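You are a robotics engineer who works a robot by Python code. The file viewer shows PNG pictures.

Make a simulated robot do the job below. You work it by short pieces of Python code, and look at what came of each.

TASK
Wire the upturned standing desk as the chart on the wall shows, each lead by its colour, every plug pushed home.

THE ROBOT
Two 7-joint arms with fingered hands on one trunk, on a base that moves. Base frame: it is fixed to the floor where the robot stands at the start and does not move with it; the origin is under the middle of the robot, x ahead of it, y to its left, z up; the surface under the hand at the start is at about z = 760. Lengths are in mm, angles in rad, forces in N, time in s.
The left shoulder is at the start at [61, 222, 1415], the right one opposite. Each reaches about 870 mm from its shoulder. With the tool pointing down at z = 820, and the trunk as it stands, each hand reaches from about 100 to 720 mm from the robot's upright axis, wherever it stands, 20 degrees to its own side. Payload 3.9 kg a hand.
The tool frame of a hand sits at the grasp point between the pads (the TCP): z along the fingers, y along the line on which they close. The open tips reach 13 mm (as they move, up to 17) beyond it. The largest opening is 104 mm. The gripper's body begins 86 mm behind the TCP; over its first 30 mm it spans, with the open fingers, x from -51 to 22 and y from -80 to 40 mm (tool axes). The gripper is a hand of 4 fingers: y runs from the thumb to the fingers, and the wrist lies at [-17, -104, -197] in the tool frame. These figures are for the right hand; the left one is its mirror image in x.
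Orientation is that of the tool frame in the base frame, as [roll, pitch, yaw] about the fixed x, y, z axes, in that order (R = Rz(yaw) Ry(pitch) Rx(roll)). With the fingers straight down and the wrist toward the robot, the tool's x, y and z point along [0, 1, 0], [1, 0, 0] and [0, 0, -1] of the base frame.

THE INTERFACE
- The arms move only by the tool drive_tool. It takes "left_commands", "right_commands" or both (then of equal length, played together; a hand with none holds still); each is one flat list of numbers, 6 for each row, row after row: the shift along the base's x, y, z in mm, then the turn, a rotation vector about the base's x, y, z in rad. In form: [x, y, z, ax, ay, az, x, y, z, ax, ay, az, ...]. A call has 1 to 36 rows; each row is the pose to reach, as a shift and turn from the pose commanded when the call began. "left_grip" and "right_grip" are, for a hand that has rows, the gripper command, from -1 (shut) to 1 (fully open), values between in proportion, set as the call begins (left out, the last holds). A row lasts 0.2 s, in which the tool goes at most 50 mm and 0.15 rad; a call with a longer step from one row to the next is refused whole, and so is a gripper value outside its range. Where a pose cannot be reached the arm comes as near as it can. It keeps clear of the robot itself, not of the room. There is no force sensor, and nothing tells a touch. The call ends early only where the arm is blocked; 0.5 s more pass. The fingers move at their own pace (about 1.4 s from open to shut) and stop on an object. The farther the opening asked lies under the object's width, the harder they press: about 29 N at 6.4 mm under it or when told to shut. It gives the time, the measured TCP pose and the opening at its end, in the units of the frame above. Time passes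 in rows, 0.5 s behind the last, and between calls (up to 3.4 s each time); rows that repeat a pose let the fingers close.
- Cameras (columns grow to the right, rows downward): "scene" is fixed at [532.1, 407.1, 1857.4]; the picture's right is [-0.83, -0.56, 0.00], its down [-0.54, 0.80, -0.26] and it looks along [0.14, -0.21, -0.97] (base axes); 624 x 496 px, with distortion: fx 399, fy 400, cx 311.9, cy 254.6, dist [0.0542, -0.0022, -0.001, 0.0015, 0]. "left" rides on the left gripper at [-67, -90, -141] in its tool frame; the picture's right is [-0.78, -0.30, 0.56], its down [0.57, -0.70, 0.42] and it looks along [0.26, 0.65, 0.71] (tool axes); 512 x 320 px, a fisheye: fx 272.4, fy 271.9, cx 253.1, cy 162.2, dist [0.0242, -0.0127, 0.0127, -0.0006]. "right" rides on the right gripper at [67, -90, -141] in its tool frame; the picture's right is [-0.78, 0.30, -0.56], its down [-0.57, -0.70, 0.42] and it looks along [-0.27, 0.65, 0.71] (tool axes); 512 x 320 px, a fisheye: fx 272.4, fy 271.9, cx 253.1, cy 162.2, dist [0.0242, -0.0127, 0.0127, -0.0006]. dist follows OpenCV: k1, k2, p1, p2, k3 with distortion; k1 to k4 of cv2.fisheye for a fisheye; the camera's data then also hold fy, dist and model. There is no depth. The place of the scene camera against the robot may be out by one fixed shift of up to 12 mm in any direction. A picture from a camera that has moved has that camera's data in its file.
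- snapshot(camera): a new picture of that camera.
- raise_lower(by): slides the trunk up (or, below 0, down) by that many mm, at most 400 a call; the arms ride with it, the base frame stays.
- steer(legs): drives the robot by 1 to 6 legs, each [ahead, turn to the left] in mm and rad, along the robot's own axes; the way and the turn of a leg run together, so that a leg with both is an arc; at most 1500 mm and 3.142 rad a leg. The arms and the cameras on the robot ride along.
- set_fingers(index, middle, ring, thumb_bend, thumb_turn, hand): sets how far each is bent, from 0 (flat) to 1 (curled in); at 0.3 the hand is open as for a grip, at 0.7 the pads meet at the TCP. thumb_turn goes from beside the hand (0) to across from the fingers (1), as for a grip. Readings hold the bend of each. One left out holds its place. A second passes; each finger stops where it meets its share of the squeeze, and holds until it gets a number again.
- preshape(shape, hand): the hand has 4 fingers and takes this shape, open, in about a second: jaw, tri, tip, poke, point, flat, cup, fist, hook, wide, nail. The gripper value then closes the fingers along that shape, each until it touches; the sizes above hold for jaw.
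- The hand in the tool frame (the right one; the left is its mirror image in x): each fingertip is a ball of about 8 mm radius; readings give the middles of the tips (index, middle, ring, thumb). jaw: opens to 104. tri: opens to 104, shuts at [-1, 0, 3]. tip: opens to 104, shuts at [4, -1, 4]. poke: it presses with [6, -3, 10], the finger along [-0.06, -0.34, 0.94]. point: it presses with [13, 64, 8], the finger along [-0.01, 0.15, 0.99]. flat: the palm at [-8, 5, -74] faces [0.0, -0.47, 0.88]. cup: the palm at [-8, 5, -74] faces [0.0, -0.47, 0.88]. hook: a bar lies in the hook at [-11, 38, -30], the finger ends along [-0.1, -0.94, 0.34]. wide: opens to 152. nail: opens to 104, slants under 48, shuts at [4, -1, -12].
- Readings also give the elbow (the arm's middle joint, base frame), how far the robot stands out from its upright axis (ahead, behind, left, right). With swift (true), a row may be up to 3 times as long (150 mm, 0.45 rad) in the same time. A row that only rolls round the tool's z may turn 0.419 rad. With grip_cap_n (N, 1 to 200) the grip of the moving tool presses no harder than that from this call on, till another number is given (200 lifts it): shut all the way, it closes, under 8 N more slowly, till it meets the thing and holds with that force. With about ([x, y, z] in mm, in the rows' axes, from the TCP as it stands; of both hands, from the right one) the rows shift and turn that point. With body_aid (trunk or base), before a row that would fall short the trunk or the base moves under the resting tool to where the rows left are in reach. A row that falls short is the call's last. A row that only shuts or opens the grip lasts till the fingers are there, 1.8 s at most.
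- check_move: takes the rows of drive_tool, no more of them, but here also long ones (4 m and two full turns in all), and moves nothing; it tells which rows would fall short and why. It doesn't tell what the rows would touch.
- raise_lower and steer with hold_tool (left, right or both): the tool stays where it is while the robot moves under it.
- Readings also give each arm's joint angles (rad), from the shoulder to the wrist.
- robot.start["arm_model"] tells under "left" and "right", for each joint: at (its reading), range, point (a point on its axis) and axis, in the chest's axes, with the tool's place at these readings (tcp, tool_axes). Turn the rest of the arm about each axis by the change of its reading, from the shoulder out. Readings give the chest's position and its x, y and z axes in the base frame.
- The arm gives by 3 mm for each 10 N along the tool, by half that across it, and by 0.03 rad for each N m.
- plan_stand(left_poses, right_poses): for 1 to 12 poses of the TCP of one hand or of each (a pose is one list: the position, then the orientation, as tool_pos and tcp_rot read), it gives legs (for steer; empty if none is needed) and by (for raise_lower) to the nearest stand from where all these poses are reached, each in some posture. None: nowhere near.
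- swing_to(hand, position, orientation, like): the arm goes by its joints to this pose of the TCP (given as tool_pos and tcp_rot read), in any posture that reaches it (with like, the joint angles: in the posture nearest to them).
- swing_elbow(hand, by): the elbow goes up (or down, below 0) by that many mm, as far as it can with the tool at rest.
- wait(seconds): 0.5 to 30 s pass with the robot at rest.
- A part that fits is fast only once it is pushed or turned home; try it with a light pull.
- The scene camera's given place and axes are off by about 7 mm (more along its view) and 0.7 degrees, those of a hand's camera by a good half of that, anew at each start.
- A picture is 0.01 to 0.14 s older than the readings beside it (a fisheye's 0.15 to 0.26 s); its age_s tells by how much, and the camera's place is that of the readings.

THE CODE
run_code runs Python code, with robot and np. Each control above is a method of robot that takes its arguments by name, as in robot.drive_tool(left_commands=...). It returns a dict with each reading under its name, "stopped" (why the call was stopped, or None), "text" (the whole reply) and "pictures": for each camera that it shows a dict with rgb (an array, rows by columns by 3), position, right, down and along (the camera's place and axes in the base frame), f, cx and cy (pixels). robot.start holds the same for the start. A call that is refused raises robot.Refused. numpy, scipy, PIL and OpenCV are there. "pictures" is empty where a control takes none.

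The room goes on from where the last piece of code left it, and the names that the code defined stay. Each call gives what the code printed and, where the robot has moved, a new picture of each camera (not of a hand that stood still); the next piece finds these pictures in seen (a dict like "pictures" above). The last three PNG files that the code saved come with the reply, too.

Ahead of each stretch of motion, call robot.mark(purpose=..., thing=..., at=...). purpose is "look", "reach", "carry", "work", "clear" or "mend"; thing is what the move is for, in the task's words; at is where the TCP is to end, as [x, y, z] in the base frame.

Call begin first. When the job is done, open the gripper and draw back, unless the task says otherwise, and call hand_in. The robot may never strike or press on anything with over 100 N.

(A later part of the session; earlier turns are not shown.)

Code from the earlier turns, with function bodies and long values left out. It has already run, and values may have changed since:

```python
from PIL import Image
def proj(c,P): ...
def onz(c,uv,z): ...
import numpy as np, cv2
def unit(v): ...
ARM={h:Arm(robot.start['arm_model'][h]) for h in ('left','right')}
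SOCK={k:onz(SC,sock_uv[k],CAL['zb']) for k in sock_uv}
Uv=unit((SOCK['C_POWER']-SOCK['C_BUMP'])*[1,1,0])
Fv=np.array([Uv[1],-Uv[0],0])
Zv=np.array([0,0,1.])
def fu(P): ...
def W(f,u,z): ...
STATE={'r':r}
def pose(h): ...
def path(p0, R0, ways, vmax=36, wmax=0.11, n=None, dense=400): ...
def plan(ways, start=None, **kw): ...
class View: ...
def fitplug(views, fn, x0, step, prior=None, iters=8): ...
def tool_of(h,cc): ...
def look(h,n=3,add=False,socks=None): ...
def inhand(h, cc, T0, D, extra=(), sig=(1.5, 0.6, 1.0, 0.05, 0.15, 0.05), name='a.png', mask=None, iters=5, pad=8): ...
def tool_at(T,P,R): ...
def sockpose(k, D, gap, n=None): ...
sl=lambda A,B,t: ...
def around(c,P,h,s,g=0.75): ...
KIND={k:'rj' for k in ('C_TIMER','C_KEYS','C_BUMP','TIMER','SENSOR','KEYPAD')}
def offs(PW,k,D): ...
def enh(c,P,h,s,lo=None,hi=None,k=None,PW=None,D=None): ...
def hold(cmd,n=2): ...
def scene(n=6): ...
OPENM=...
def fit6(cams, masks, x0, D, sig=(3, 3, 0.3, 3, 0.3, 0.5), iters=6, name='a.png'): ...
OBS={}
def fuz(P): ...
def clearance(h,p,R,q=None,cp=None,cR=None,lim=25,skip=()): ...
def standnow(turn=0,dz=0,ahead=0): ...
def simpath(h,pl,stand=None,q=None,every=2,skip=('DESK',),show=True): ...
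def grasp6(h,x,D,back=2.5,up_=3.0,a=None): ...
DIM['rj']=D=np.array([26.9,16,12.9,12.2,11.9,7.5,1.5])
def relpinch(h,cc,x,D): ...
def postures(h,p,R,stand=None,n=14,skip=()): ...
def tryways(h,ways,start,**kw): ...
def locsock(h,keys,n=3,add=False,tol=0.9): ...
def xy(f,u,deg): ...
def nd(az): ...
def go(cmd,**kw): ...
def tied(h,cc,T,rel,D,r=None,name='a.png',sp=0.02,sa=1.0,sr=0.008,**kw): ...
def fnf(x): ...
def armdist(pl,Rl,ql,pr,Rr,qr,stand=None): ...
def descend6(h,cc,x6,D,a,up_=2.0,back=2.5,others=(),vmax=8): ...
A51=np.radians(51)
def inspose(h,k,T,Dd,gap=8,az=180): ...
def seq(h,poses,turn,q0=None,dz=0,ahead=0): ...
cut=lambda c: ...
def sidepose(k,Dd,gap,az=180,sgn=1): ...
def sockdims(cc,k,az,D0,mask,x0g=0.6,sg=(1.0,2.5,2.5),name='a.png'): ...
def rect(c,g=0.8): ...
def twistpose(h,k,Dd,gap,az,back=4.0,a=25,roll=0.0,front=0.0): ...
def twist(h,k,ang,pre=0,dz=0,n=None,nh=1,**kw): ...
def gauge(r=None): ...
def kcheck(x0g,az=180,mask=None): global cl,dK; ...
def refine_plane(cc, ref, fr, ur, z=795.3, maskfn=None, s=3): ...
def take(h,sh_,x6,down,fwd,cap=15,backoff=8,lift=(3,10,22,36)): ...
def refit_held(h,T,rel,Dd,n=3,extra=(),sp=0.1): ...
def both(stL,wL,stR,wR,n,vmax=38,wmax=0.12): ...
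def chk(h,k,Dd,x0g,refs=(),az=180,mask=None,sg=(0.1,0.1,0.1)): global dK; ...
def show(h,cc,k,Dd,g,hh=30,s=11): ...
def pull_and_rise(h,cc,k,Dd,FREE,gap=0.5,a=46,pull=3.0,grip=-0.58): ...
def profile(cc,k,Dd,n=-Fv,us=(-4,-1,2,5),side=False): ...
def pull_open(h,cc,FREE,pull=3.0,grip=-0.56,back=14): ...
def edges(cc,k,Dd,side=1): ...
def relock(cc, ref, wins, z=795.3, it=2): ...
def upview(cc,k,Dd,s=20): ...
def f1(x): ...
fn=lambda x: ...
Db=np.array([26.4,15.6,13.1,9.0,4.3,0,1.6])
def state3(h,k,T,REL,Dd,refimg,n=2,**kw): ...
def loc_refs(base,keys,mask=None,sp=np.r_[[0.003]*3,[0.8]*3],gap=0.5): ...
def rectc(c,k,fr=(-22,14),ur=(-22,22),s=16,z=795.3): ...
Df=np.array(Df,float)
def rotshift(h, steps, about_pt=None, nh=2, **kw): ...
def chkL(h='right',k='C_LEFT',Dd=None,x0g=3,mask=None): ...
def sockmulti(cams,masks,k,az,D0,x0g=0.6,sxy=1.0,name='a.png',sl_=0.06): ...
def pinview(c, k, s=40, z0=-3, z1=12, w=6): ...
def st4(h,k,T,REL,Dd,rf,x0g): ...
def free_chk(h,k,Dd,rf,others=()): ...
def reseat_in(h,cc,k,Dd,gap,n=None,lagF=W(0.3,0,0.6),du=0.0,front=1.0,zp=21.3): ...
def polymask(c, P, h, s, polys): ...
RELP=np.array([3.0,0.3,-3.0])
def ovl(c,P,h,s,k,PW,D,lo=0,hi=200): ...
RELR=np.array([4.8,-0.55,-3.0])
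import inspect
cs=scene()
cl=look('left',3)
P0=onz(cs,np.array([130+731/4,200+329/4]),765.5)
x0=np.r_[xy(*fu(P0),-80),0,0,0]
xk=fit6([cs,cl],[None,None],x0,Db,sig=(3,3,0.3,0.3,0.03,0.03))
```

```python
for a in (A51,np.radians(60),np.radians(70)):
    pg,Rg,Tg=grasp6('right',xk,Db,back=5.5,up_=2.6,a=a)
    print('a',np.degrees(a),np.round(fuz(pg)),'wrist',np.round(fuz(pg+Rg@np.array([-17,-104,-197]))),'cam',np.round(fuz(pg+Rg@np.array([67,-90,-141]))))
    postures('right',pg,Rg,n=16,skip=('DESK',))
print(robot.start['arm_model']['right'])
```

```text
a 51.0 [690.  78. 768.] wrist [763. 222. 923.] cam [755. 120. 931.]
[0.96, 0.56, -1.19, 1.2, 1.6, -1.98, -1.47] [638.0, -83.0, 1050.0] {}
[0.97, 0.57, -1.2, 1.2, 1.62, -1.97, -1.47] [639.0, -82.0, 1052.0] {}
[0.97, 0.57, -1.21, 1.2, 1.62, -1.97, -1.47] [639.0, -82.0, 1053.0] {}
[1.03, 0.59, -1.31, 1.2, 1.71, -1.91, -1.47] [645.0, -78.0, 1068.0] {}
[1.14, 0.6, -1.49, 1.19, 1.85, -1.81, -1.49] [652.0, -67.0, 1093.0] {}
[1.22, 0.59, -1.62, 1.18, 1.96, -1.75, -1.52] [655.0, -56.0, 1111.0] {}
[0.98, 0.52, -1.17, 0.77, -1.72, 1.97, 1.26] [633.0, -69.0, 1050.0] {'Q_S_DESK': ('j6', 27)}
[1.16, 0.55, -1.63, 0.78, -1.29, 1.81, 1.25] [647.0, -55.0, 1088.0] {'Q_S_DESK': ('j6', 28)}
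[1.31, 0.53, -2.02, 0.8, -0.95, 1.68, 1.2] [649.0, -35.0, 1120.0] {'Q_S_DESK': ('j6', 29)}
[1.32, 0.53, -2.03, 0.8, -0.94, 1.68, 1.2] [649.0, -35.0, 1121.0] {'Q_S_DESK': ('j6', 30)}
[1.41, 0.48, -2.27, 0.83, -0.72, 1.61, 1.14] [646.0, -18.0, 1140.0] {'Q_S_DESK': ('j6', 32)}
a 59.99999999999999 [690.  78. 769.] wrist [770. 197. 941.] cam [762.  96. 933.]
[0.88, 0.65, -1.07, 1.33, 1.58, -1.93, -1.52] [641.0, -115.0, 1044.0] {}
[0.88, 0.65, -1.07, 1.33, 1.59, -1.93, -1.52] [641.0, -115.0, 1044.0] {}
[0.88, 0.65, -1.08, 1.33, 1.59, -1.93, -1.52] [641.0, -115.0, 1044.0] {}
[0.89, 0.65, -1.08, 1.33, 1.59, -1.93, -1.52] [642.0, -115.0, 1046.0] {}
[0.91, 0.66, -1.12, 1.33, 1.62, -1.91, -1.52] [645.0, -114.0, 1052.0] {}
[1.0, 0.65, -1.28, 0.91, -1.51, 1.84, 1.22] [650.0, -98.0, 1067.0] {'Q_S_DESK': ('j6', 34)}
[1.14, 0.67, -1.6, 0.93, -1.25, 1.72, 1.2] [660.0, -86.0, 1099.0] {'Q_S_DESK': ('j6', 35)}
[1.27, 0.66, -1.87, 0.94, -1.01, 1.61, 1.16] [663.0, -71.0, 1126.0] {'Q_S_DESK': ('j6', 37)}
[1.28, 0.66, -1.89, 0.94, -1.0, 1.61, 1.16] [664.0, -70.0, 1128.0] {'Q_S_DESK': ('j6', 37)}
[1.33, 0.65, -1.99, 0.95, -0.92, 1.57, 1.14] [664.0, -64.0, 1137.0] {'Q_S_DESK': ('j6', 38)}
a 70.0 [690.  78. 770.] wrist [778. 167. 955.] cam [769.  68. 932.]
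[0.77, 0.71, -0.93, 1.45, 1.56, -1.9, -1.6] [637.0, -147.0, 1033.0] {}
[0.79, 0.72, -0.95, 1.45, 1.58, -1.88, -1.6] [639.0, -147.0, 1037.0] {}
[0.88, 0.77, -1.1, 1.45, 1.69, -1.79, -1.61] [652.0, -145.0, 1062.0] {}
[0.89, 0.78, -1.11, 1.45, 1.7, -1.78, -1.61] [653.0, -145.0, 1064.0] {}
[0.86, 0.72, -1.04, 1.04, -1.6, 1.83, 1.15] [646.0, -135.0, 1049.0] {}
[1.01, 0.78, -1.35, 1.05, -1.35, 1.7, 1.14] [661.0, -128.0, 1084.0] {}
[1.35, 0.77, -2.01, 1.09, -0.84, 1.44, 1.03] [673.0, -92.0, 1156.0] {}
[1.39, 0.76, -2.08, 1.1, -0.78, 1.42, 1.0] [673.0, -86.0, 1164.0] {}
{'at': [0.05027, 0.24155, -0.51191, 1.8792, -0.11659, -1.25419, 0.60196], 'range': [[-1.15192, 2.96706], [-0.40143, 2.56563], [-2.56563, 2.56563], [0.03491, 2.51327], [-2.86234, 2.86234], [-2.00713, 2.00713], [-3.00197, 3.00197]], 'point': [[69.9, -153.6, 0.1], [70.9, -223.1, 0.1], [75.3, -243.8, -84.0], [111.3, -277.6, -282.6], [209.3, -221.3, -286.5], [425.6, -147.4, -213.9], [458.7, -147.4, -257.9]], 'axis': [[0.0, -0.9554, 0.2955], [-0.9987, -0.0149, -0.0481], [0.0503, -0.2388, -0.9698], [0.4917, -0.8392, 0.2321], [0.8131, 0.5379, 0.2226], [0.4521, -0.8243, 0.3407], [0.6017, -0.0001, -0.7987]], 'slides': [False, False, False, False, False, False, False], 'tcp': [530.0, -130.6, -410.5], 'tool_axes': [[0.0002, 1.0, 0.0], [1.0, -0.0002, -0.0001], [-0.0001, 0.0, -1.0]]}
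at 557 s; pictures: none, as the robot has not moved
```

```python
cc=look('right',3);pR,RR=tool_of('right',cc)
for a in (np.radians(51),np.radians(55)):
    pg,Rg,Tg=grasp6('right',xk,Db,back=5.5,up_=2.8,a=a)
    ph=pg+Zv*17
    w1=(pR-RR[:,2]*45+Zv*10,RR)
    Rm=sl(RR,Rg,0.35);Rm2=sl(RR,Rg,0.8)
    ways=[w1,(W(745,300,890),Rm),(W(700,140,855),Rm2),(ph+Zv*25+Uv*6,Rg),(ph,Rg)]
    pl=path(pR,RR,ways)
    print(len(pl));q=simpath('right',pl)
    print(tryways('right',ways,(pR,RR)))
```

```text
right matches 66 med 0.11 d [-0.0012  0.0026  0.     -1.4009 -2.2311  1.4662]
25
0 [801. 421. 838.] [ 0.86  0.23 -1.09  0.98 -0.4  -0.75  0.59] e 0 elb [ 574.  -23. 1000.] {'P_LMOTOR': ('idx1', 13), 'Q_LMOTOR': ('idx1', 15)}
2 [774. 411. 870.] [ 0.84  0.31 -1.06  1.25 -0.2  -0.88  0.36] e 0 elb [ 588.  -44. 1001.] {}
4 [766. 383. 881.] [ 0.85  0.45 -1.04  1.47  0.15 -0.95  0.08] e 0 elb [ 614.  -73. 1017.] {}
6 [757. 347. 887.] [ 0.88  0.59 -1.02  1.63  0.49 -1.02 -0.15] e 0 elb [ 635. -101. 1039.] {}
8 [748. 310. 890.] [ 0.91  0.7  -0.99  1.72  0.8  -1.11 -0.35] e 0 elb [ 650. -122. 1061.] {}
10 [738. 276. 889.] [ 0.95  0.77 -0.97  1.74  1.08 -1.21 -0.54] e 0 elb [ 659. -132. 1080.] {}
12 [728. 242. 884.] [ 0.98  0.81 -0.97  1.72  1.3  -1.32 -0.71] e 0 elb [ 664. -138. 1093.] {}
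14 [718. 207. 877.] [ 1.01  0.83 -0.99  1.68  1.48 -1.45 -0.86] e 0 elb [ 667. -138. 1102.] {}
16 [709. 173. 867.] [ 1.05  0.83 -1.04  1.62  1.62 -1.57 -0.99] e 0 elb [ 669. -134. 1109.] {}
18 [701. 142. 856.] [ 1.09  0.81 -1.13  1.55  1.73 -1.69 -1.12] e 0 elb [ 670. -124. 1114.] {}
20 [694. 114. 842.] [ 1.13  0.77 -1.24  1.46  1.81 -1.79 -1.24] e 0 elb [ 669. -109. 1116.] {}
22 [690.  88. 818.] [ 1.16  0.69 -1.38  1.33  1.86 -1.88 -1.39] e 0 elb [ 663.  -86. 1110.] {}
24 [690.  78. 786.] [ 1.16  0.64 -1.47  1.25  1.87 -1.84 -1.47] e 0 elb [ 657.  -74. 1101.] {}
(26, 'every row is in reach')
25
0 [802. 421. 838.] [ 0.86  0.23 -1.09  0.98 -0.4  -0.75  0.59] e 0 elb [ 574.  -23. 1000.] {'P_LMOTOR': ('idx1', 13), 'Q_LMOTOR': ('idx1', 15)}
2 [774. 411. 870.] [ 0.84  0.31 -1.06  1.25 -0.21 -0.88  0.37] e 0 elb [ 588.  -44. 1001.] {}
4 [766. 383. 881.] [ 0.85  0.45 -1.04  1.47  0.14 -0.93  0.08] e 0 elb [ 614.  -74. 1016.] {}
6 [757. 347. 887.] [ 0.87  0.6  -1.02  1.64  0.48 -1.   -0.14] e 0 elb [ 636. -104. 1039.] {}
8 [748. 310. 890.] [ 0.91  0.72 -1.    1.74  0.79 -1.07 -0.35] e 0 elb [ 651. -127. 1062.] {}
10 [738. 276. 889.] [ 0.94  0.79 -0.98  1.76  1.08 -1.16 -0.55] e 0 elb [ 660. -140. 1081.] {}
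12 [728. 242. 884.] [ 0.97  0.84 -0.97  1.75  1.31 -1.28 -0.73] e 0 elb [ 665. -146. 1095.] {}
14 [718. 207. 877.] [ 1.    0.86 -0.99  1.71  1.49 -1.4  -0.88] e 0 elb [ 668. -148. 1104.] {}
16 [709. 173. 867.] [ 1.03  0.86 -1.03  1.66  1.62 -1.53 -1.02] e 0 elb [ 670. -145. 1110.] {}
18 [701. 142. 856.] [ 1.07  0.84 -1.11  1.59  1.73 -1.65 -1.15] e 0 elb [ 671. -136. 1114.] {}
20 [694. 113. 842.] [ 1.11  0.81 -1.21  1.51  1.81 -1.76 -1.27] e 0 elb [ 670. -122. 1116.] {}
22 [690.  88. 818.] [ 1.14  0.73 -1.34  1.39  1.86 -1.84 -1.42] e 0 elb [ 666.  -99. 1111.] {}
24 [690.  78. 786.] [ 1.14  0.69 -1.43  1.31  1.86 -1.8  -1.49] e 0 elb [ 661.  -88. 1103.] {}
(26, 'every row is in reach')
at 557 s; pictures: scene
```

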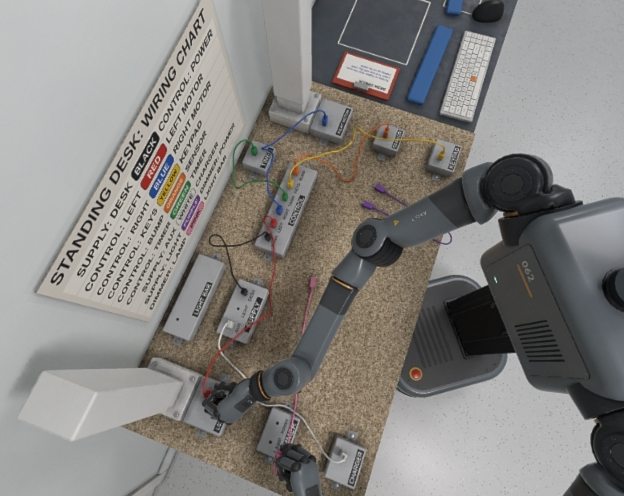

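```python
a=A51
pg,Rg,Tg=grasp6('right',xk,Db,back=5.5,up_=2.8,a=a);ph=pg+Zv*17
w1=(pR-RR[:,2]*45+Zv*10,RR)
Rm=sl(RR,Rg,0.35);Rm2=sl(RR,Rg,0.8)
ways=[w1,(W(745,300,890),Rm),(W(700,140,855),Rm2),(ph+Zv*25+Uv*6,Rg),(ph,Rg)]
print(tryways('right',ways+[(pg-Zv*4,Rg)],(pR,RR)))
pL,RL=pose('left');qL=np.array(STATE['r']['left_joint angles'])
cp,cR=standnow();q=np.array(STATE['r']['right_joint angles'])
for i,(p,R) in enumerate(path(pR,RR,ways)):
    q,e=ARM['right'].ik(cR.T@(p-cp),cR.T@R,q,it=10,null=0.02)
    if i%4==0: print(i,armdist(pL,RL,qL,p,R,q))
```

```text
(27, 'every row is in reach')
0 (70, 'mid1', 'wrist')
4 (72, 'ring1', 'palmI')
8 (115, 'mid1', 'palmI')
12 (156, 'mid1', 'palmR')
16 (189, 'idx3', 'palmR')
20 (211, 'ring1', 'j6')
24 (176, 'mid1', 'j6')
at 557 s; pictures: scene
```

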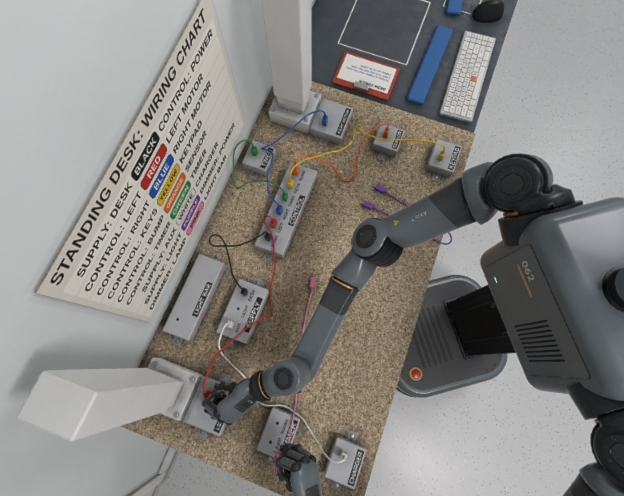

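```python
robot.mark(purpose='reach',thing='free plug of the pink lead',at=pg.tolist())
r=go(hold(plan({'right':ways},start={'right':(pR,RR)}),2),right_grip=-0.56)
cc=look('right',4);cl=look('left',3)
xb=fit6([cc,cl],[OPENM['right'],None],xk,Db,sig=(3,3,0.3,0.3,0.03,0.03))
print(fu(np.r_[xb[:2],0]),np.degrees(xb[2]-0.231));relpinch('right',cc,xb,Db)
Image.fromarray(around(cc,np.r_[xb[:2],765],50,8)).save('b.png')
```

```text
t 562.4 stopped None chest [188.9, 22.1, 1176.4] base [189.5, 25.1, 0.861]
right [653.1, 232.6, 784.4] [689.   76.6] [-2.962, -0.684, -1.387] open 23.6 q [1.141, 0.637, -1.456, 1.25, 1.855, -1.845, -1.463] elbow [656.9, 76.8, 1095.6] tips [8.6, 19.2, 4.4] [0.4, -20.7, 2.1]
right matches 371 med 0.08 d [-0.0013 -0.0007 -0.0009 -0.192   1.8827 -0.4025]
left matches 107 med 0.1 d [ 0.0003  0.0037 -0.0005  0.2861  2.3848 -1.275 ]
fit [657.8  224.38  -1.14   0.3    0.02   0.03] sd [0.11 0.15 0.01 0.24 0.02 0.02] rms [15.23, 7.35]
[691.7  67.5] -78.3202688032139
pinch rel plug [-4.64  1.82 17.51] height 24.48 ball line [ 0.056 -0.998  0.025]
at 562 s; pictures: scene, right, a.png, b.png
```

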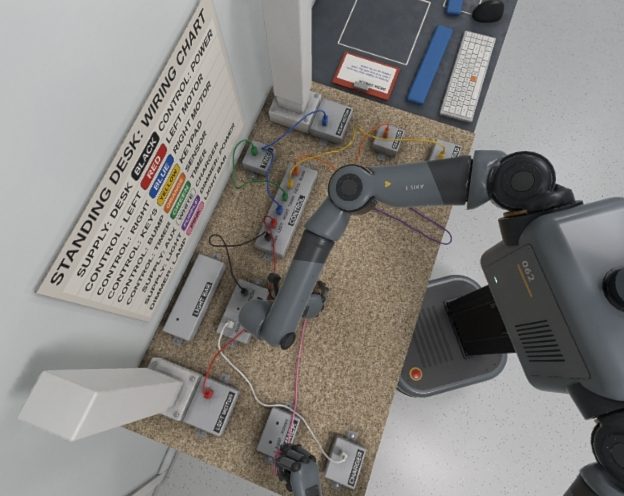

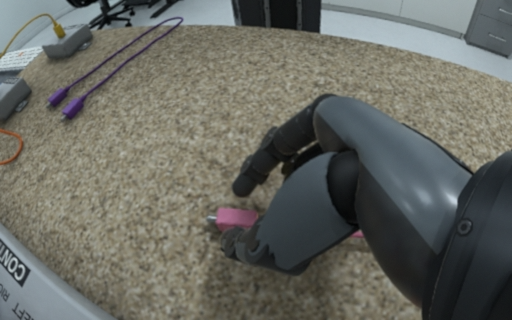

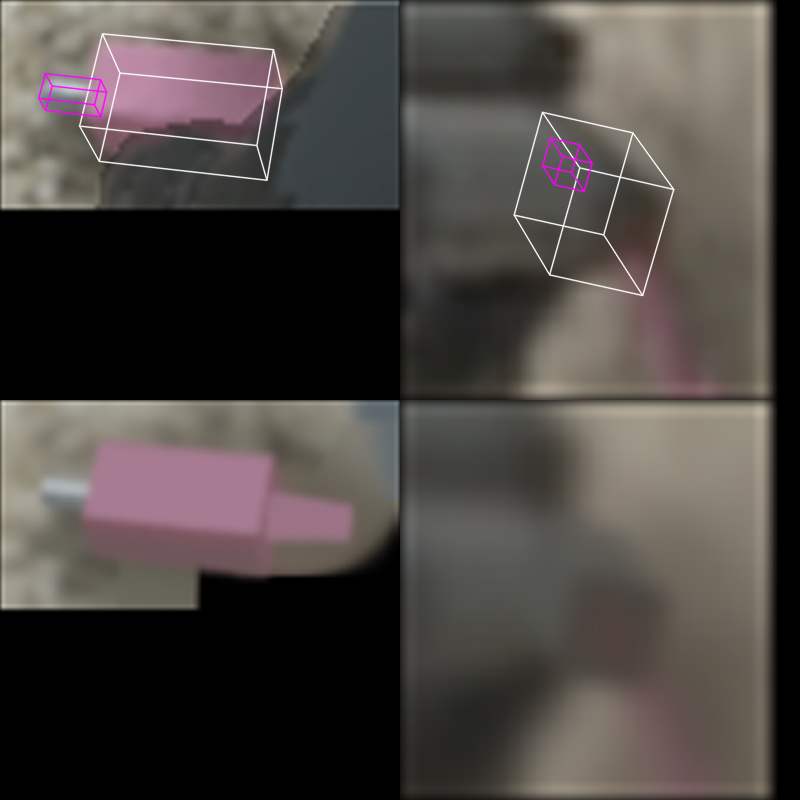

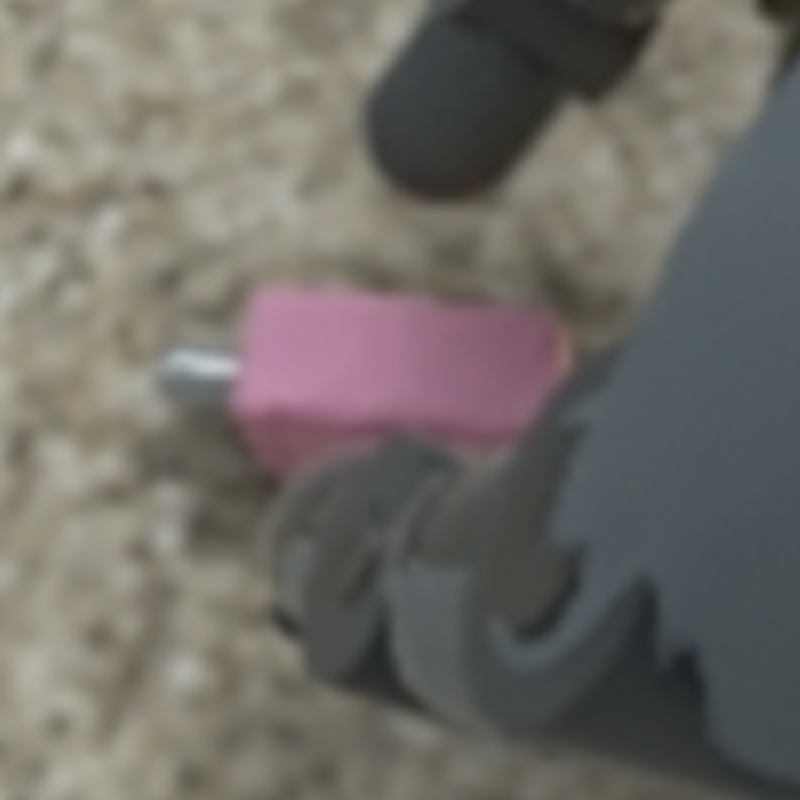

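```python
xb=fit6([cc,cs],[OPENM['right'],None],xb,Db,sig=(3,3,0.3,0.3,0.03,0.03))
cc,xb,T2,sh_,rel_=descend6('right',cc,xb,Db,A51,up_=2.7,back=5.5)
print(np.round(fuz(sh_),2))
```

```text
fit [657.73 224.3   -1.13   0.18   0.02   0.04] sd [0.1  0.13 0.01 0.25 0.02 0.02] rms [15.22, 8.99]
t 563.7 stopped None chest [188.9, 21.7, 1176.4] base [189.5, 25.1, 0.861]
right [650.8, 232.4, 771.0] [686.8  76.9] [-2.95, -0.641, -1.447] open 23.7 q [1.114, 0.654, -1.44, 1.262, 1.847, -1.785, -1.442] elbow [658.3, 69.2, 1094.6] tips [8.6, 19.2, 4.4] [0.4, -20.7, 2.1]
right matches 357 med 0.09 d [-0.0005 -0.0008  0.0002  1.1235  1.5347 -0.6788]
fit [657.35 224.43  -1.12   0.02   0.01   0.11] sd [0.09 0.12 0.01 0.23 0.01 0.01] rms [8.51]
pinch rel plug [-5.76 -0.9   4.46] height 10.97 ball line [-0.017 -0.997  0.078]
[1.31 0.27 0.04]
at 564 s; pictures: scene, right, a.png, b.png
```

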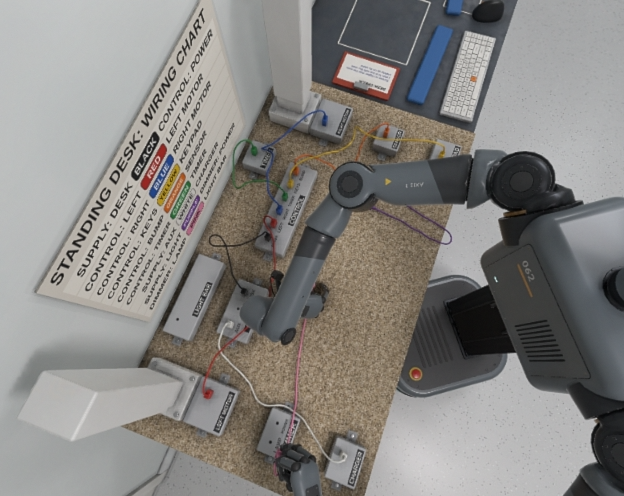

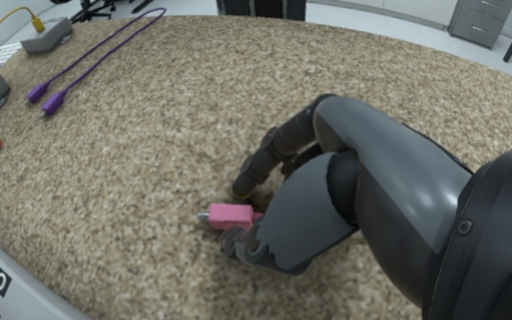

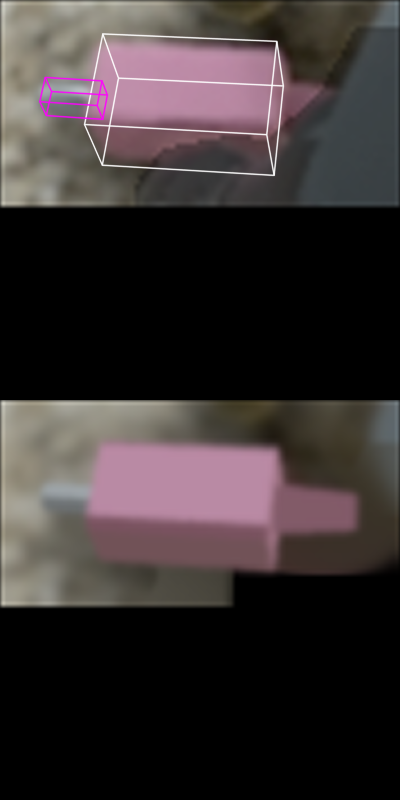

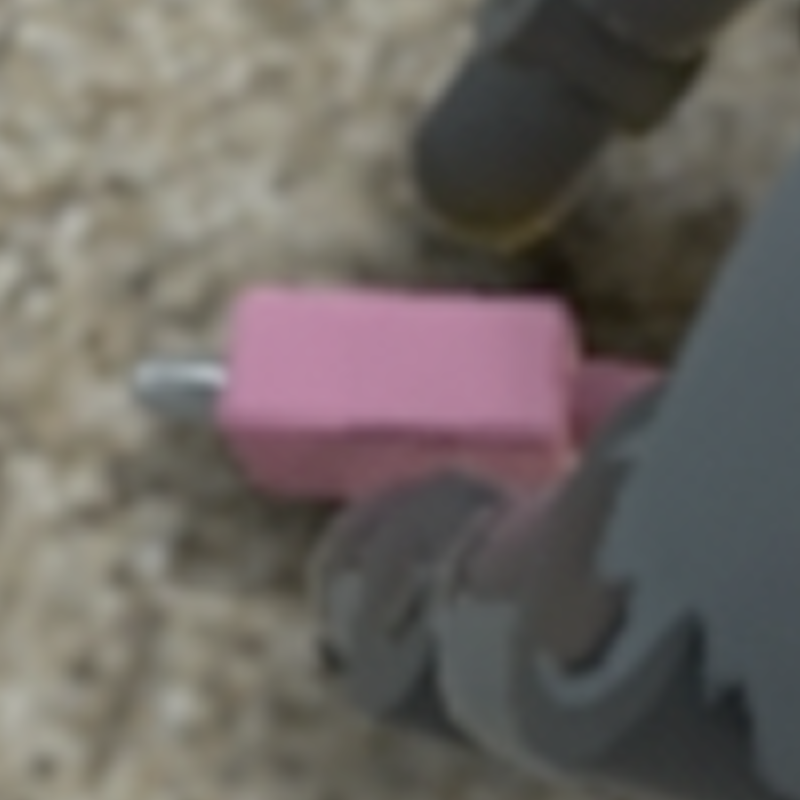

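```python
robot.mark(purpose='carry',thing='pink plug to the light bar',at=(SOCK['LIGHTBAR']+Zv*35).tolist())
r=take('right',sh_*0.85,xb,2.4,0,cap=15)
print(RELR,RELP)
cc,TK,PW=refit_held('right',T2,np.array([3,-0.3,-3.]),Db)
```

```text
t 564.6 stopped None chest [189.4, 22.0, 1176.6] base [189.5, 25.1, 0.861]
right [650.3, 232.5, 770.7] [686.3  77.1] [-2.948, -0.645, -1.446] open 22.8 q [1.114, 0.649, -1.44, 1.255, 1.845, -1.787, -1.443] elbow [655.6, 72.7, 1092.2] tips [8.0, 18.1, 3.8] [0.4, -20.7, 2.1]
t 566.8 stopped None chest [188.8, 21.6, 1176.5] base [189.5, 25.1, 0.861]
right [649.2, 240.5, 807.5] [687.1  85.1] [-2.939, -0.639, -1.452] open 5.3 q [1.168, 0.698, -1.426, 1.335, 1.897, -1.817, -1.393] elbow [666.0, 69.9, 1114.7] tips [7.6, 10.3, 3.7] [-1.8, -12.4, 3.2]
[ 4.8  -0.55 -3.  ] [ 3.   0.3 -3. ]
right matches 389 med 0.08 d [-0.0007  0.0011 -0.0021  1.0318  1.7932  0.4615]
in hand change [ 1.673 -0.489 -0.043 -0.024  0.107  0.101] sd [0.086 0.1   0.179 0.015 0.015 0.008] rms [14.6]
rel [ 4.87 -1.21 -2.55]
in hand change [ 1.873 -0.693  0.036 -0.013  0.024  0.026] sd [0.089 0.098 0.181 0.015 0.016 0.008] rms [14.3]
rel [ 4.92 -1.08 -2.86]
in hand change [ 1.894 -0.628  0.128 -0.006  0.001  0.013] sd [0.089 0.098 0.176 0.015 0.014 0.007] rms [14.4]
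rel [ 4.88 -0.97 -2.87]
[[ 0.344 -0.926 -0.153]
 [ 0.932  0.357 -0.064]
 [ 0.114 -0.121  0.986]] tool-plug angle 43.6
at 567 s; pictures: scene, right, a.png, b.png
```

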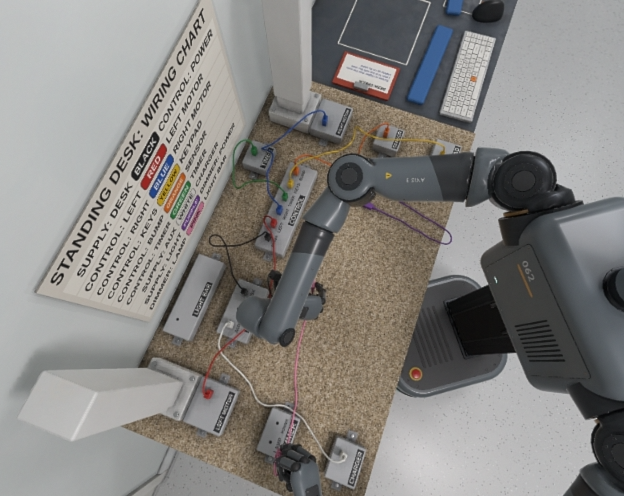

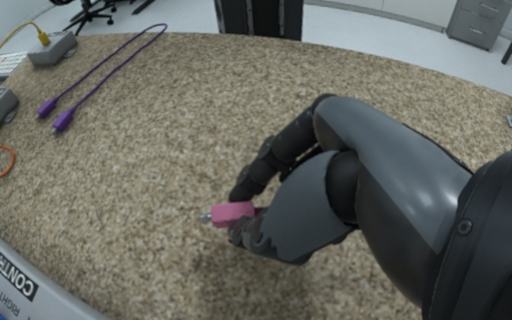

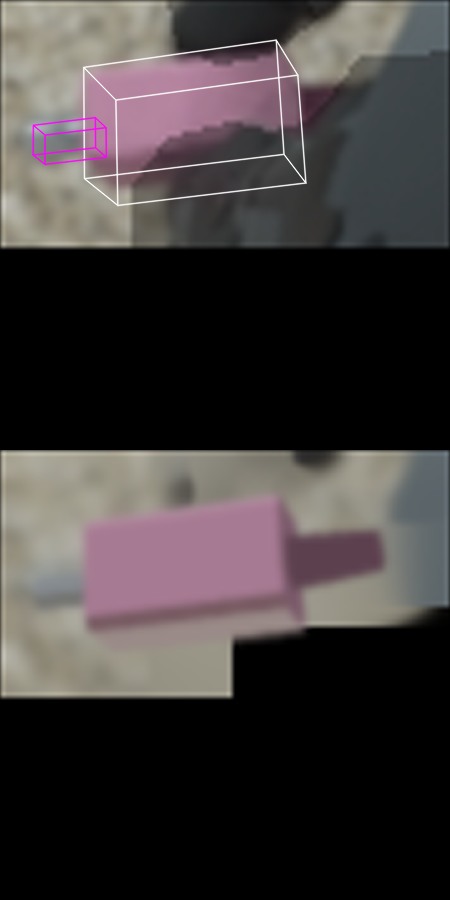

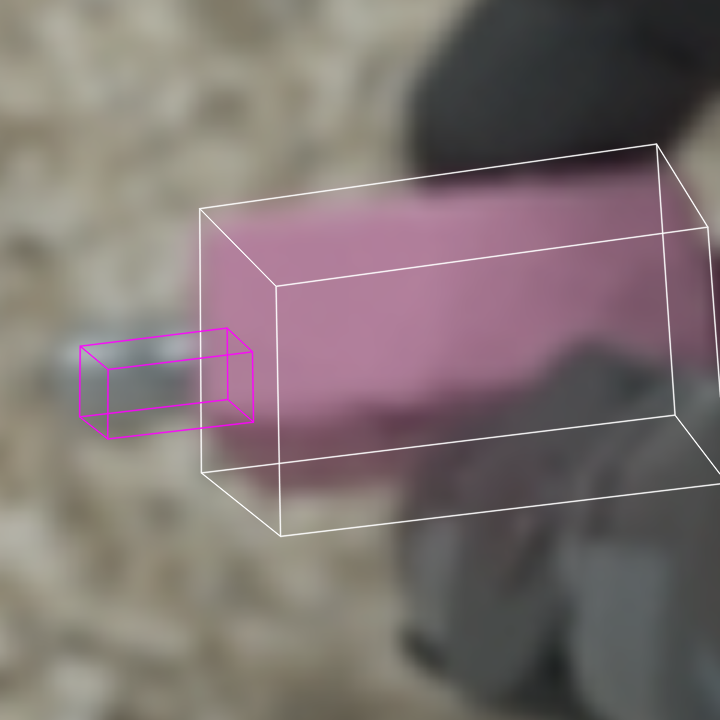

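```python
RELK=np.array([4.9,-0.5,-2.9]);pR,RR=tool_of('right',cc)
for az in (165,180,195,210):
    for gap in (10,-10):
        p,R=tool_at(TK,*sockpose('LIGHTBAR',Db,gap,n=nd(az)))
        cp,cR=standnow();q,e=ARM['right'].ik(cR.T@(p-cp),cR.T@R,np.array([0.86,0.22,-1.086,0.929,-0.421,-0.709,0.62]),it=40,null=0.02)
        print(az,gap,np.round(fuz(p)),'cam',np.round(fuz(p+R@np.array([67,-90,-141]))),np.round(q,2),round(e,1),clearance('right',p,R,q,cp,cR,lim=40,skip=('DESK','LIGHTBARBOX')))
```

```text
165 10 [980. 289. 837.] cam [804. 273. 870.] [ 0.87  0.38 -0.9   0.77 -0.32 -0.62  0.79] 0.0 {'WALL': ('ring1', 32), 'P_S_AUX': ('cam', 37), 'Q_S_AUX': ('cam', 26)}
165 -10 [980. 289. 817.] cam [804. 273. 850.] [ 0.88  0.35 -0.92  0.67 -0.39 -0.57  0.87] 0.0 {'SUPPLY': ('cam', 31), 'WALL': ('ring1', 32), 'Q_S_DESK': ('j6', 32), 'P_S_AUX': ('cam', 23), 'Q_S_AUX': ('cam', 19)}
180 10 [980. 288. 837.] cam [814. 227. 870.] [ 0.83  0.52 -0.94  0.88 -0.21 -0.36  0.64] 0.0 {'WALL': ('ring1', 35), 'P_S_DESK': ('j6', 39), 'Q_S_DESK': ('j6', 21), 'P_S_AUX': ('cam', 34), 'Q_S_AUX': ('cam', 21)}
180 -10 [980. 288. 817.] cam [814. 227. 850.] [ 0.82  0.47 -0.92  0.78 -0.33 -0.3   0.73] 0.0 {'SUPPLY': ('cam', 31), 'WALL': ('ring1', 35), 'P_S_DESK': ('j6', 19), 'Q_S_DESK': ('j6', 3), 'P_S_AUX': ('cam', 19), 'Q_S_AUX': ('cam', 14)}
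195 10 [981. 287. 837.] cam [835. 186. 870.] [ 0.88  0.63 -1.1   0.86 -0.01 -0.04  0.53] 0.0 {'WALL': ('ring1', 38), 'P_S_DESK': ('cam', 26), 'Q_S_DESK': ('cam', 8)}
195 -10 [981. 287. 817.] cam [835. 186. 850.] [ 0.86  0.56 -1.03  0.74 -0.14  0.02  0.57] 0.0 {'SUPPLY': ('cam', 31), 'WALL': ('ring1', 38), 'P_S_DESK': ('cam', 7), 'Q_S_DESK': ('cam', -4)}
210 10 [981. 287. 837.] cam [867. 151. 870.] [ 1.01  0.64 -1.37  0.64  0.14  0.37  0.51] 0.0 {'WALL': ('th1', 37), 'P_S_DESK': ('cam', 25), 'Q_S_DESK': ('cam', 7)}
210 -10 [981. 287. 817.] cam [867. 151. 850.] [ 0.98  0.53 -1.29  0.47  0.05  0.45  0.51] 0.0 {'SUPPLY': ('cam', 31), 'WALL': ('th1', 37), 'P_S_DESK': ('cam', 6), 'Q_S_DESK': ('cam', -5)}
at 567 s; pictures: none, as the robot has not moved
```

```python
cl=look('left',6)
Image.fromarray(around(cl,W(830,300,830),70,7)).save('a.png')
def ray(c,uv):
    a=onz(c,np.array(uv,float),700);o=np.array(c['position']);return o,unit(a-o)
csx=cs
im=around(cl,W(830,300,830),70,7);u0,v0=proj(cl,W(830,300,830))
wp=[(400,497),(372,520),(358,560),(358,590),(385,640),(430,685),(465,715)]
rp=[(558,458),(500,488),(430,540),(362,600),(320,660),(298,730),(296,770)]
for pts,col in ((wp,(0,255,255)),(rp,(255,255,0))):
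    for (a_,b_) in pts:
        for z in (780,800,820,840,860,880):
            P=onz(cs,np.array([130+a_/4,200+b_/4]),z);q=(proj(cl,P)-[u0-70,v0-70])*7
            cv2.circle(im,tuple(q.astype(int)),2 if z!=840 else 4,col,-1)
        print(col,np.round(fuz(onz(cs,np.array([130+a_/4,200+b_/4]),840))))
Image.fromarray(im).save('b.png')
```

```text
left matches 100 med 0.1 d [-0.0001  0.0033 -0.0013  0.7452  3.0987 -1.8953]
Traceback (most recent call last):
  File "code450", line 4, in ray
    a=onz(c,np.array(uv,float),700);o=np.array(c['position']);return o,unit(a-o)
  File "code2", line 35, in onz
    r=ray(c,uv); t=(z-c['position'][2])/r[...,2]
  File "code450", line 4, in ray
    a=onz(c,np.array(uv,float),700);o=np.array(c['position']);return o,unit(a-o)
  File "code2", line 35, in onz
    r=ray(c,uv); t=(z-c['position'][2])/r[...,2]
RecursionError: maximum recursion depth exceeded
at 571 s; pictures: a.png
```

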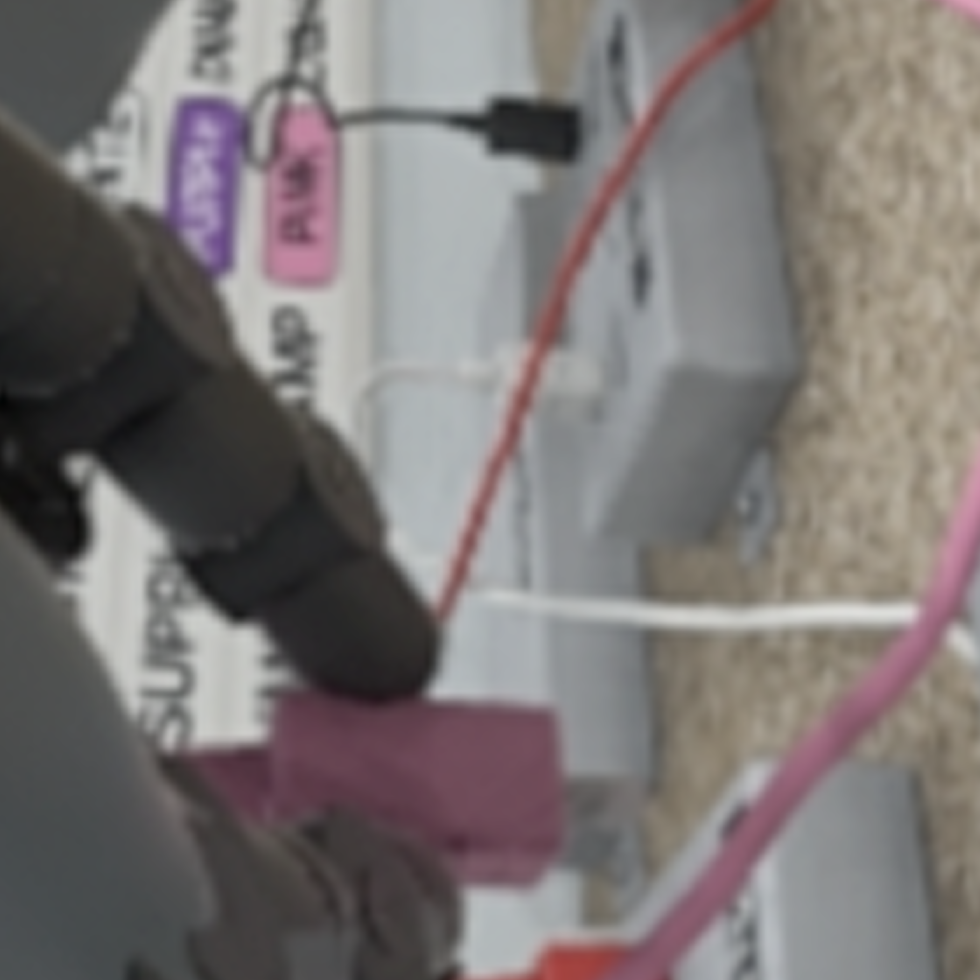

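```python
import linecache
L=linecache.getlines('code2')
exec(''.join(L[19:33]))
print(fuz(onz(cs,np.array([130+731/4,200+329/4]),765.5)))
im=around(cl,W(830,300,830),70,7);u0,v0=proj(cl,W(830,300,830))
for pts,col in ((wp,(0,255,255)),(rp,(255,255,0))):
    for i_,(a_,b_) in enumerate(pts):
        for z in (780,800,820,840,860,880):
            P=onz(cs,np.array([130+a_/4,200+b_/4]),z);q=(proj(cl,P)-[u0-70,v0-70])*7
            cv2.circle(im,tuple(int(t) for t in q),2 if z!=840 else 4,col,-1)
        cv2.putText(im,str(i_),tuple(int(t) for t in q-[16,0]),0,0.5,col,1)
        print(col,i_,np.round(fuz(onz(cs,np.array([130+a_/4,200+b_/4]),840))))
Image.fromarray(im).save('b.png')
```

```text
[690.48884552  68.64897622 765.5       ]
(0, 255, 255) 0 [840. 255. 840.]
(0, 255, 255) 1 [850. 273. 840.]
(0, 255, 255) 2 [849. 298. 840.]
(0, 255, 255) 3 [841. 315. 840.]
(0, 255, 255) 4 [814. 336. 840.]
(0, 255, 255) 5 [778. 350. 840.]
(0, 255, 255) 6 [751. 358. 840.]
(255, 255, 0) 0 [758. 198. 840.]
(255, 255, 0) 1 [784. 228. 840.]
(255, 255, 0) 2 [812. 272. 840.]
(255, 255, 0) 3 [836. 319. 840.]
(255, 255, 0) 4 [845. 360. 840.]
(255, 255, 0) 5 [841. 401. 840.]
(255, 255, 0) 6 [832. 421. 840.]
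at 571 s; pictures: b.png
```

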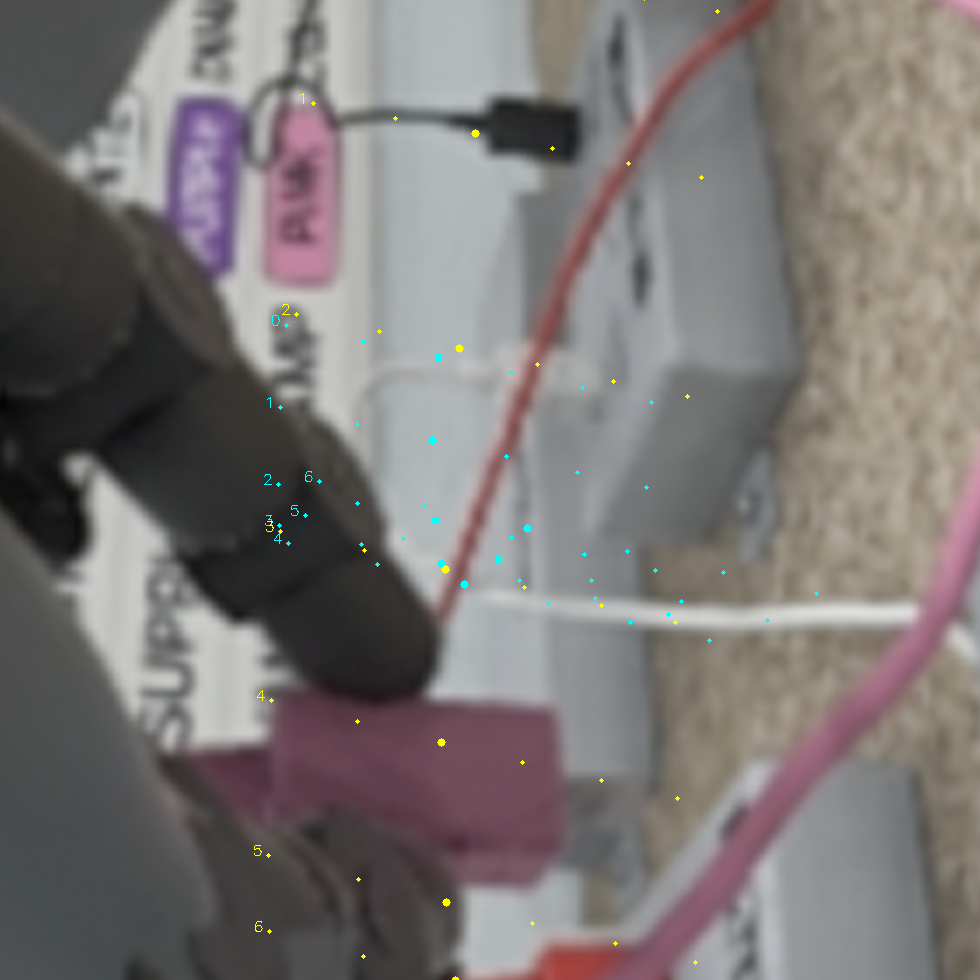

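```python
NL=nd(170)
OBS['WARCH']=(np.array([835,254,795.]),np.array([852,320,863.]))
pH,RH=tool_at(TK,*sockpose('LIGHTBAR',Db,12,n=NL))
ways=[(W(700,150,865),sl(RR,RH,0.22)),(W(790,255,915),sl(RR,RH,0.68)),(W(925,290,895),RH),(pH+Zv*22-Fv*6,RH),(pH,RH)]
pl=path(pR,RR,ways);print(len(pl));q=simpath('right',pl,skip=('DESK','LIGHTBARBOX'))
print(tryways('right',ways+[(pH-Zv*30,RH)],(pR,RR)))
cp,cR=standnow();q=np.array(STATE['r']['right_joint angles'])
for i,(p,R) in enumerate(pl):
    q,e=ARM['right'].ik(cR.T@(p-cp),cR.T@R,q,it=10,null=0.02)
    if i%4==0: print(i,armdist(pL,RL,qL,p,R,q),np.round(fuz(R@TK[1][:,0]),2))
```

```text
26
0 [688.  92. 812.] [ 1.21  0.71 -1.46  1.35  1.93 -1.77 -1.37] e 0 elb [ 666.  -87. 1125.] {}
2 [693. 118. 839.] [ 1.25  0.8  -1.42  1.45  1.95 -1.64 -1.23] e 0 elb [ 674. -103. 1148.] {}
4 [698. 144. 861.] [ 1.28  0.88 -1.38  1.55  1.93 -1.5  -1.07] e 0 elb [ 678. -121. 1165.] {}
6 [706. 168. 876.] [ 1.29  0.94 -1.35  1.65  1.86 -1.35 -0.91] e 0 elb [ 680. -137. 1175.] {}
8 [720. 191. 890.] [ 1.29  1.   -1.34  1.72  1.75 -1.21 -0.74] e 0 elb [ 680. -151. 1181.] {}
10 [738. 212. 901.] [ 1.28  1.04 -1.33  1.79  1.59 -1.07 -0.54] e 0 elb [ 680. -162. 1185.] {}
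12 [759. 232. 910.] [ 1.27  1.06 -1.35  1.83  1.37 -0.95 -0.31] e 0 elb [ 680. -169. 1183.] {}
14 [782. 249. 915.] [ 1.23  1.05 -1.36  1.84  1.09 -0.87 -0.04] e 0 elb [ 679. -171. 1174.] {}
16 [807. 265. 914.] [ 1.16  1.01 -1.35  1.8   0.77 -0.85  0.24] e 0 elb [ 677. -168. 1153.] {}
18 [842. 277. 911.] [ 1.08  0.94 -1.32  1.69  0.47 -0.85  0.48] e 0 elb [ 673. -159. 1125.] {}
20 [883. 286. 904.] [ 1.01  0.83 -1.27  1.52  0.19 -0.85  0.68] e 0 elb [ 665. -142. 1095.] {}
22 [932. 290. 893.] [ 0.97  0.71 -1.23  1.27 -0.05 -0.82  0.88] e 0 elb [ 653. -116. 1069.] {}
24 [977. 288. 852.] [ 0.98  0.58 -1.25  0.93 -0.13 -0.6   0.95] e 0 elb [ 641.  -86. 1056.] {'WARCH': ('cam', 15)}
25 [980. 288. 839.] [ 0.97  0.55 -1.25  0.86 -0.17 -0.56  0.98] e 0 elb [ 636.  -79. 1050.] {'Q_S_AUX': ('cam', 23), 'WARCH': ('cam', 7)}
(28, 'every row is in reach')
0 (192, 'ring1', 'j6') [ 0.31 -0.93 -0.17]
4 (207, 'idx3', 'palmR') [ 0.08 -0.94 -0.34]
8 (192, 'mid1', 'palmR') [-0.11 -0.83 -0.55]
12 (190, 'ring1', 'palmI') [-0.21 -0.63 -0.75]
16 (190, 'ring1', 'palmI') [-0.2  -0.37 -0.91]
20 (205, 'mid1', 'cam') [-0.08 -0.11 -0.99]
24 (232, 'idx2', 'cam') [ 0. -0. -1.]
at 571 s; pictures: scene
```

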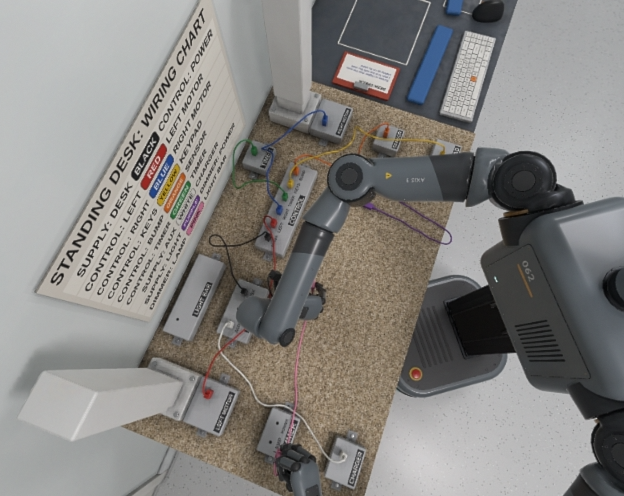

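```python
ways=[(W(702,155,865),sl(RR,RH,0.22)),(W(790,275,917),sl(RR,RH,0.68)),(W(925,302,897),RH),(pH+Zv*22-Fv*6+Uv*2,RH),(pH,RH)]
r=go(hold(plan({'right':ways},start={'right':(pR,RR)}),2))
if r:
    STATE['cmd']=(pH,RH)
    cc=locsock('right',['LIGHTBAR'],n=5);refL=cc
    p2,R2=tool_of('right',cc);print('lag',np.round(fuz(p2-pH),2))
    for i in range(2): TK,PW=tied('right',cc,TK,RELK,Db,name='a.png',sa=2,sp=0.1,sr=0.02)
    print('TIP',*offs(PW,'LIGHTBAR',Db))
    Image.fromarray(ovl(cc,SOCK['LIGHTBAR']+Zv*18,40,10,'LIGHTBAR',PW,Db)[0]).save('b.png')
    cl=look('left',3);Image.fromarray(cv2.resize(cl['rgb'].astype(np.uint8),None,fx=2.5,fy=2.5,interpolation=cv2.INTER_CUBIC)).save('c.png')
```

```text
t 576.4 stopped None chest [189.3, 22.2, 1175.1] base [189.5, 25.1, 0.861]
right [886.7, 504.7, 838.8] [978.8 287.8] [2.748, 0.662, 2.659] open 2.0 q [0.965, 0.562, -1.246, 0.885, -0.159, -0.571, 0.976] elbow [638.6, 68.0, 1049.6] tips [7.3, 10.4, 5.3] [-3.6, -11.4, 3.0]
{'LIGHTBAR': ([0.56, 0.35], [-0.12, 0.93], 3.2)}
right matches 27 med 0.12 d [-0.0012  0.0008  0.0012 -0.71   -0.8048  1.1826]
lag [-0.28 -0.13 -2.12]
Traceback (most recent call last):
  File "code454", line 7, in <module>
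    for i in range(2): TK,PW=tied('right',cc,TK,RELK,Db,name='a.png',sa=2,sp=0.1,sr=0.02)
                             ~~~~^^^^^^^^^^^^^^^^^^^^^^^^^^^^^^^^^^^^^^^^^^^^^^^^^^^^^^^^
  File "code128", line 12, in tied
    Tn,PW=inhand(h,cc,Tq,D,sig=sig,name=name,**kw);print('rel',np.round(Tn[1].T@(Tn[0]-m),2));return Tn,PW
          ~~~~~~^^^^^^^^^^^^^^^^^^^^^^^^^^^^^^^^^^
  File "code27", line 10, in inhand
    x,sd=fitplug(views,fn,np.zeros(6),[.3,.3,.3,.03,.02,.02],prior=lambda x:x/sig,iters=iters)
         ~~~~~~~^^^^^^^^^^^^^^^^^^^^^^^^^^^^^^^^^^^^^^^^^^^^^^^^^^^^^^^^^^^^^^^^^^^^^^^^^^^^^^
TypeError: only integer scalar arrays can be converted to a scalar index
at 577 s; pictures: scene, right
```

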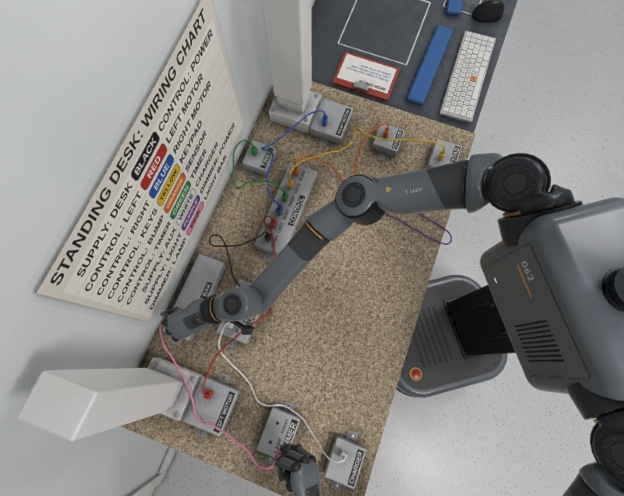

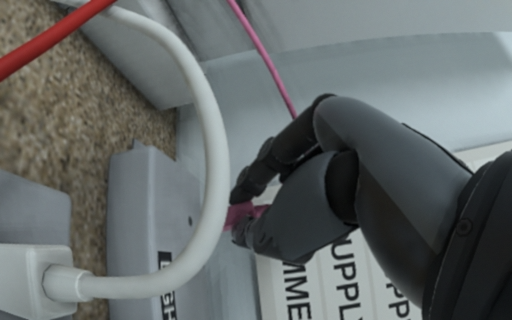

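```python
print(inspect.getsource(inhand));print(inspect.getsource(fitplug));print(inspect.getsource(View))
cl=look('left',3);Image.fromarray(cv2.resize(cl['rgb'].astype(np.uint8),None,fx=2.5,fy=2.5,interpolation=cv2.INTER_CUBIC)).save('c.png')
cs2=scene();Image.fromarray(cv2.resize(cs2['rgb'].astype(np.uint8)[260:496,130:400],None,fx=4,fy=4,interpolation=cv2.INTER_CUBIC)).save('a.png')
Image.fromarray(enh(cc,SOCK['LIGHTBAR']+Zv*22,50,9)).save('b.png')
```

```text
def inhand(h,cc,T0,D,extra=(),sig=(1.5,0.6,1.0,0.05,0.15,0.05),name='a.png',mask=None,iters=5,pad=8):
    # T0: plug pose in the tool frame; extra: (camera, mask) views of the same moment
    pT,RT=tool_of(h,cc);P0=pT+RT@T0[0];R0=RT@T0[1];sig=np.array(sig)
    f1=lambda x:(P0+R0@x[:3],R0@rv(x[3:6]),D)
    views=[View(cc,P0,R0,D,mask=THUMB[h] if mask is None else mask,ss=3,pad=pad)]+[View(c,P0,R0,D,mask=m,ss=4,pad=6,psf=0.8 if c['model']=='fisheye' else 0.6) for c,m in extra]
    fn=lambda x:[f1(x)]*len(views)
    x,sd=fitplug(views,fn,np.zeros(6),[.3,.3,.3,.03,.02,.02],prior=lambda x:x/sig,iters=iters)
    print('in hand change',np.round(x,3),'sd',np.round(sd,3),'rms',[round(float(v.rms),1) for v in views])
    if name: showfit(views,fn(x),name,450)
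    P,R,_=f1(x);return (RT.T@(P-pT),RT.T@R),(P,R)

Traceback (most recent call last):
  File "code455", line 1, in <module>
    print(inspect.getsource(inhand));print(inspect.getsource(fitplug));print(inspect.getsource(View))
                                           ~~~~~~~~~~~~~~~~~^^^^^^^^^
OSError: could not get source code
at 577 s; pictures: none, as the robot has not moved
```

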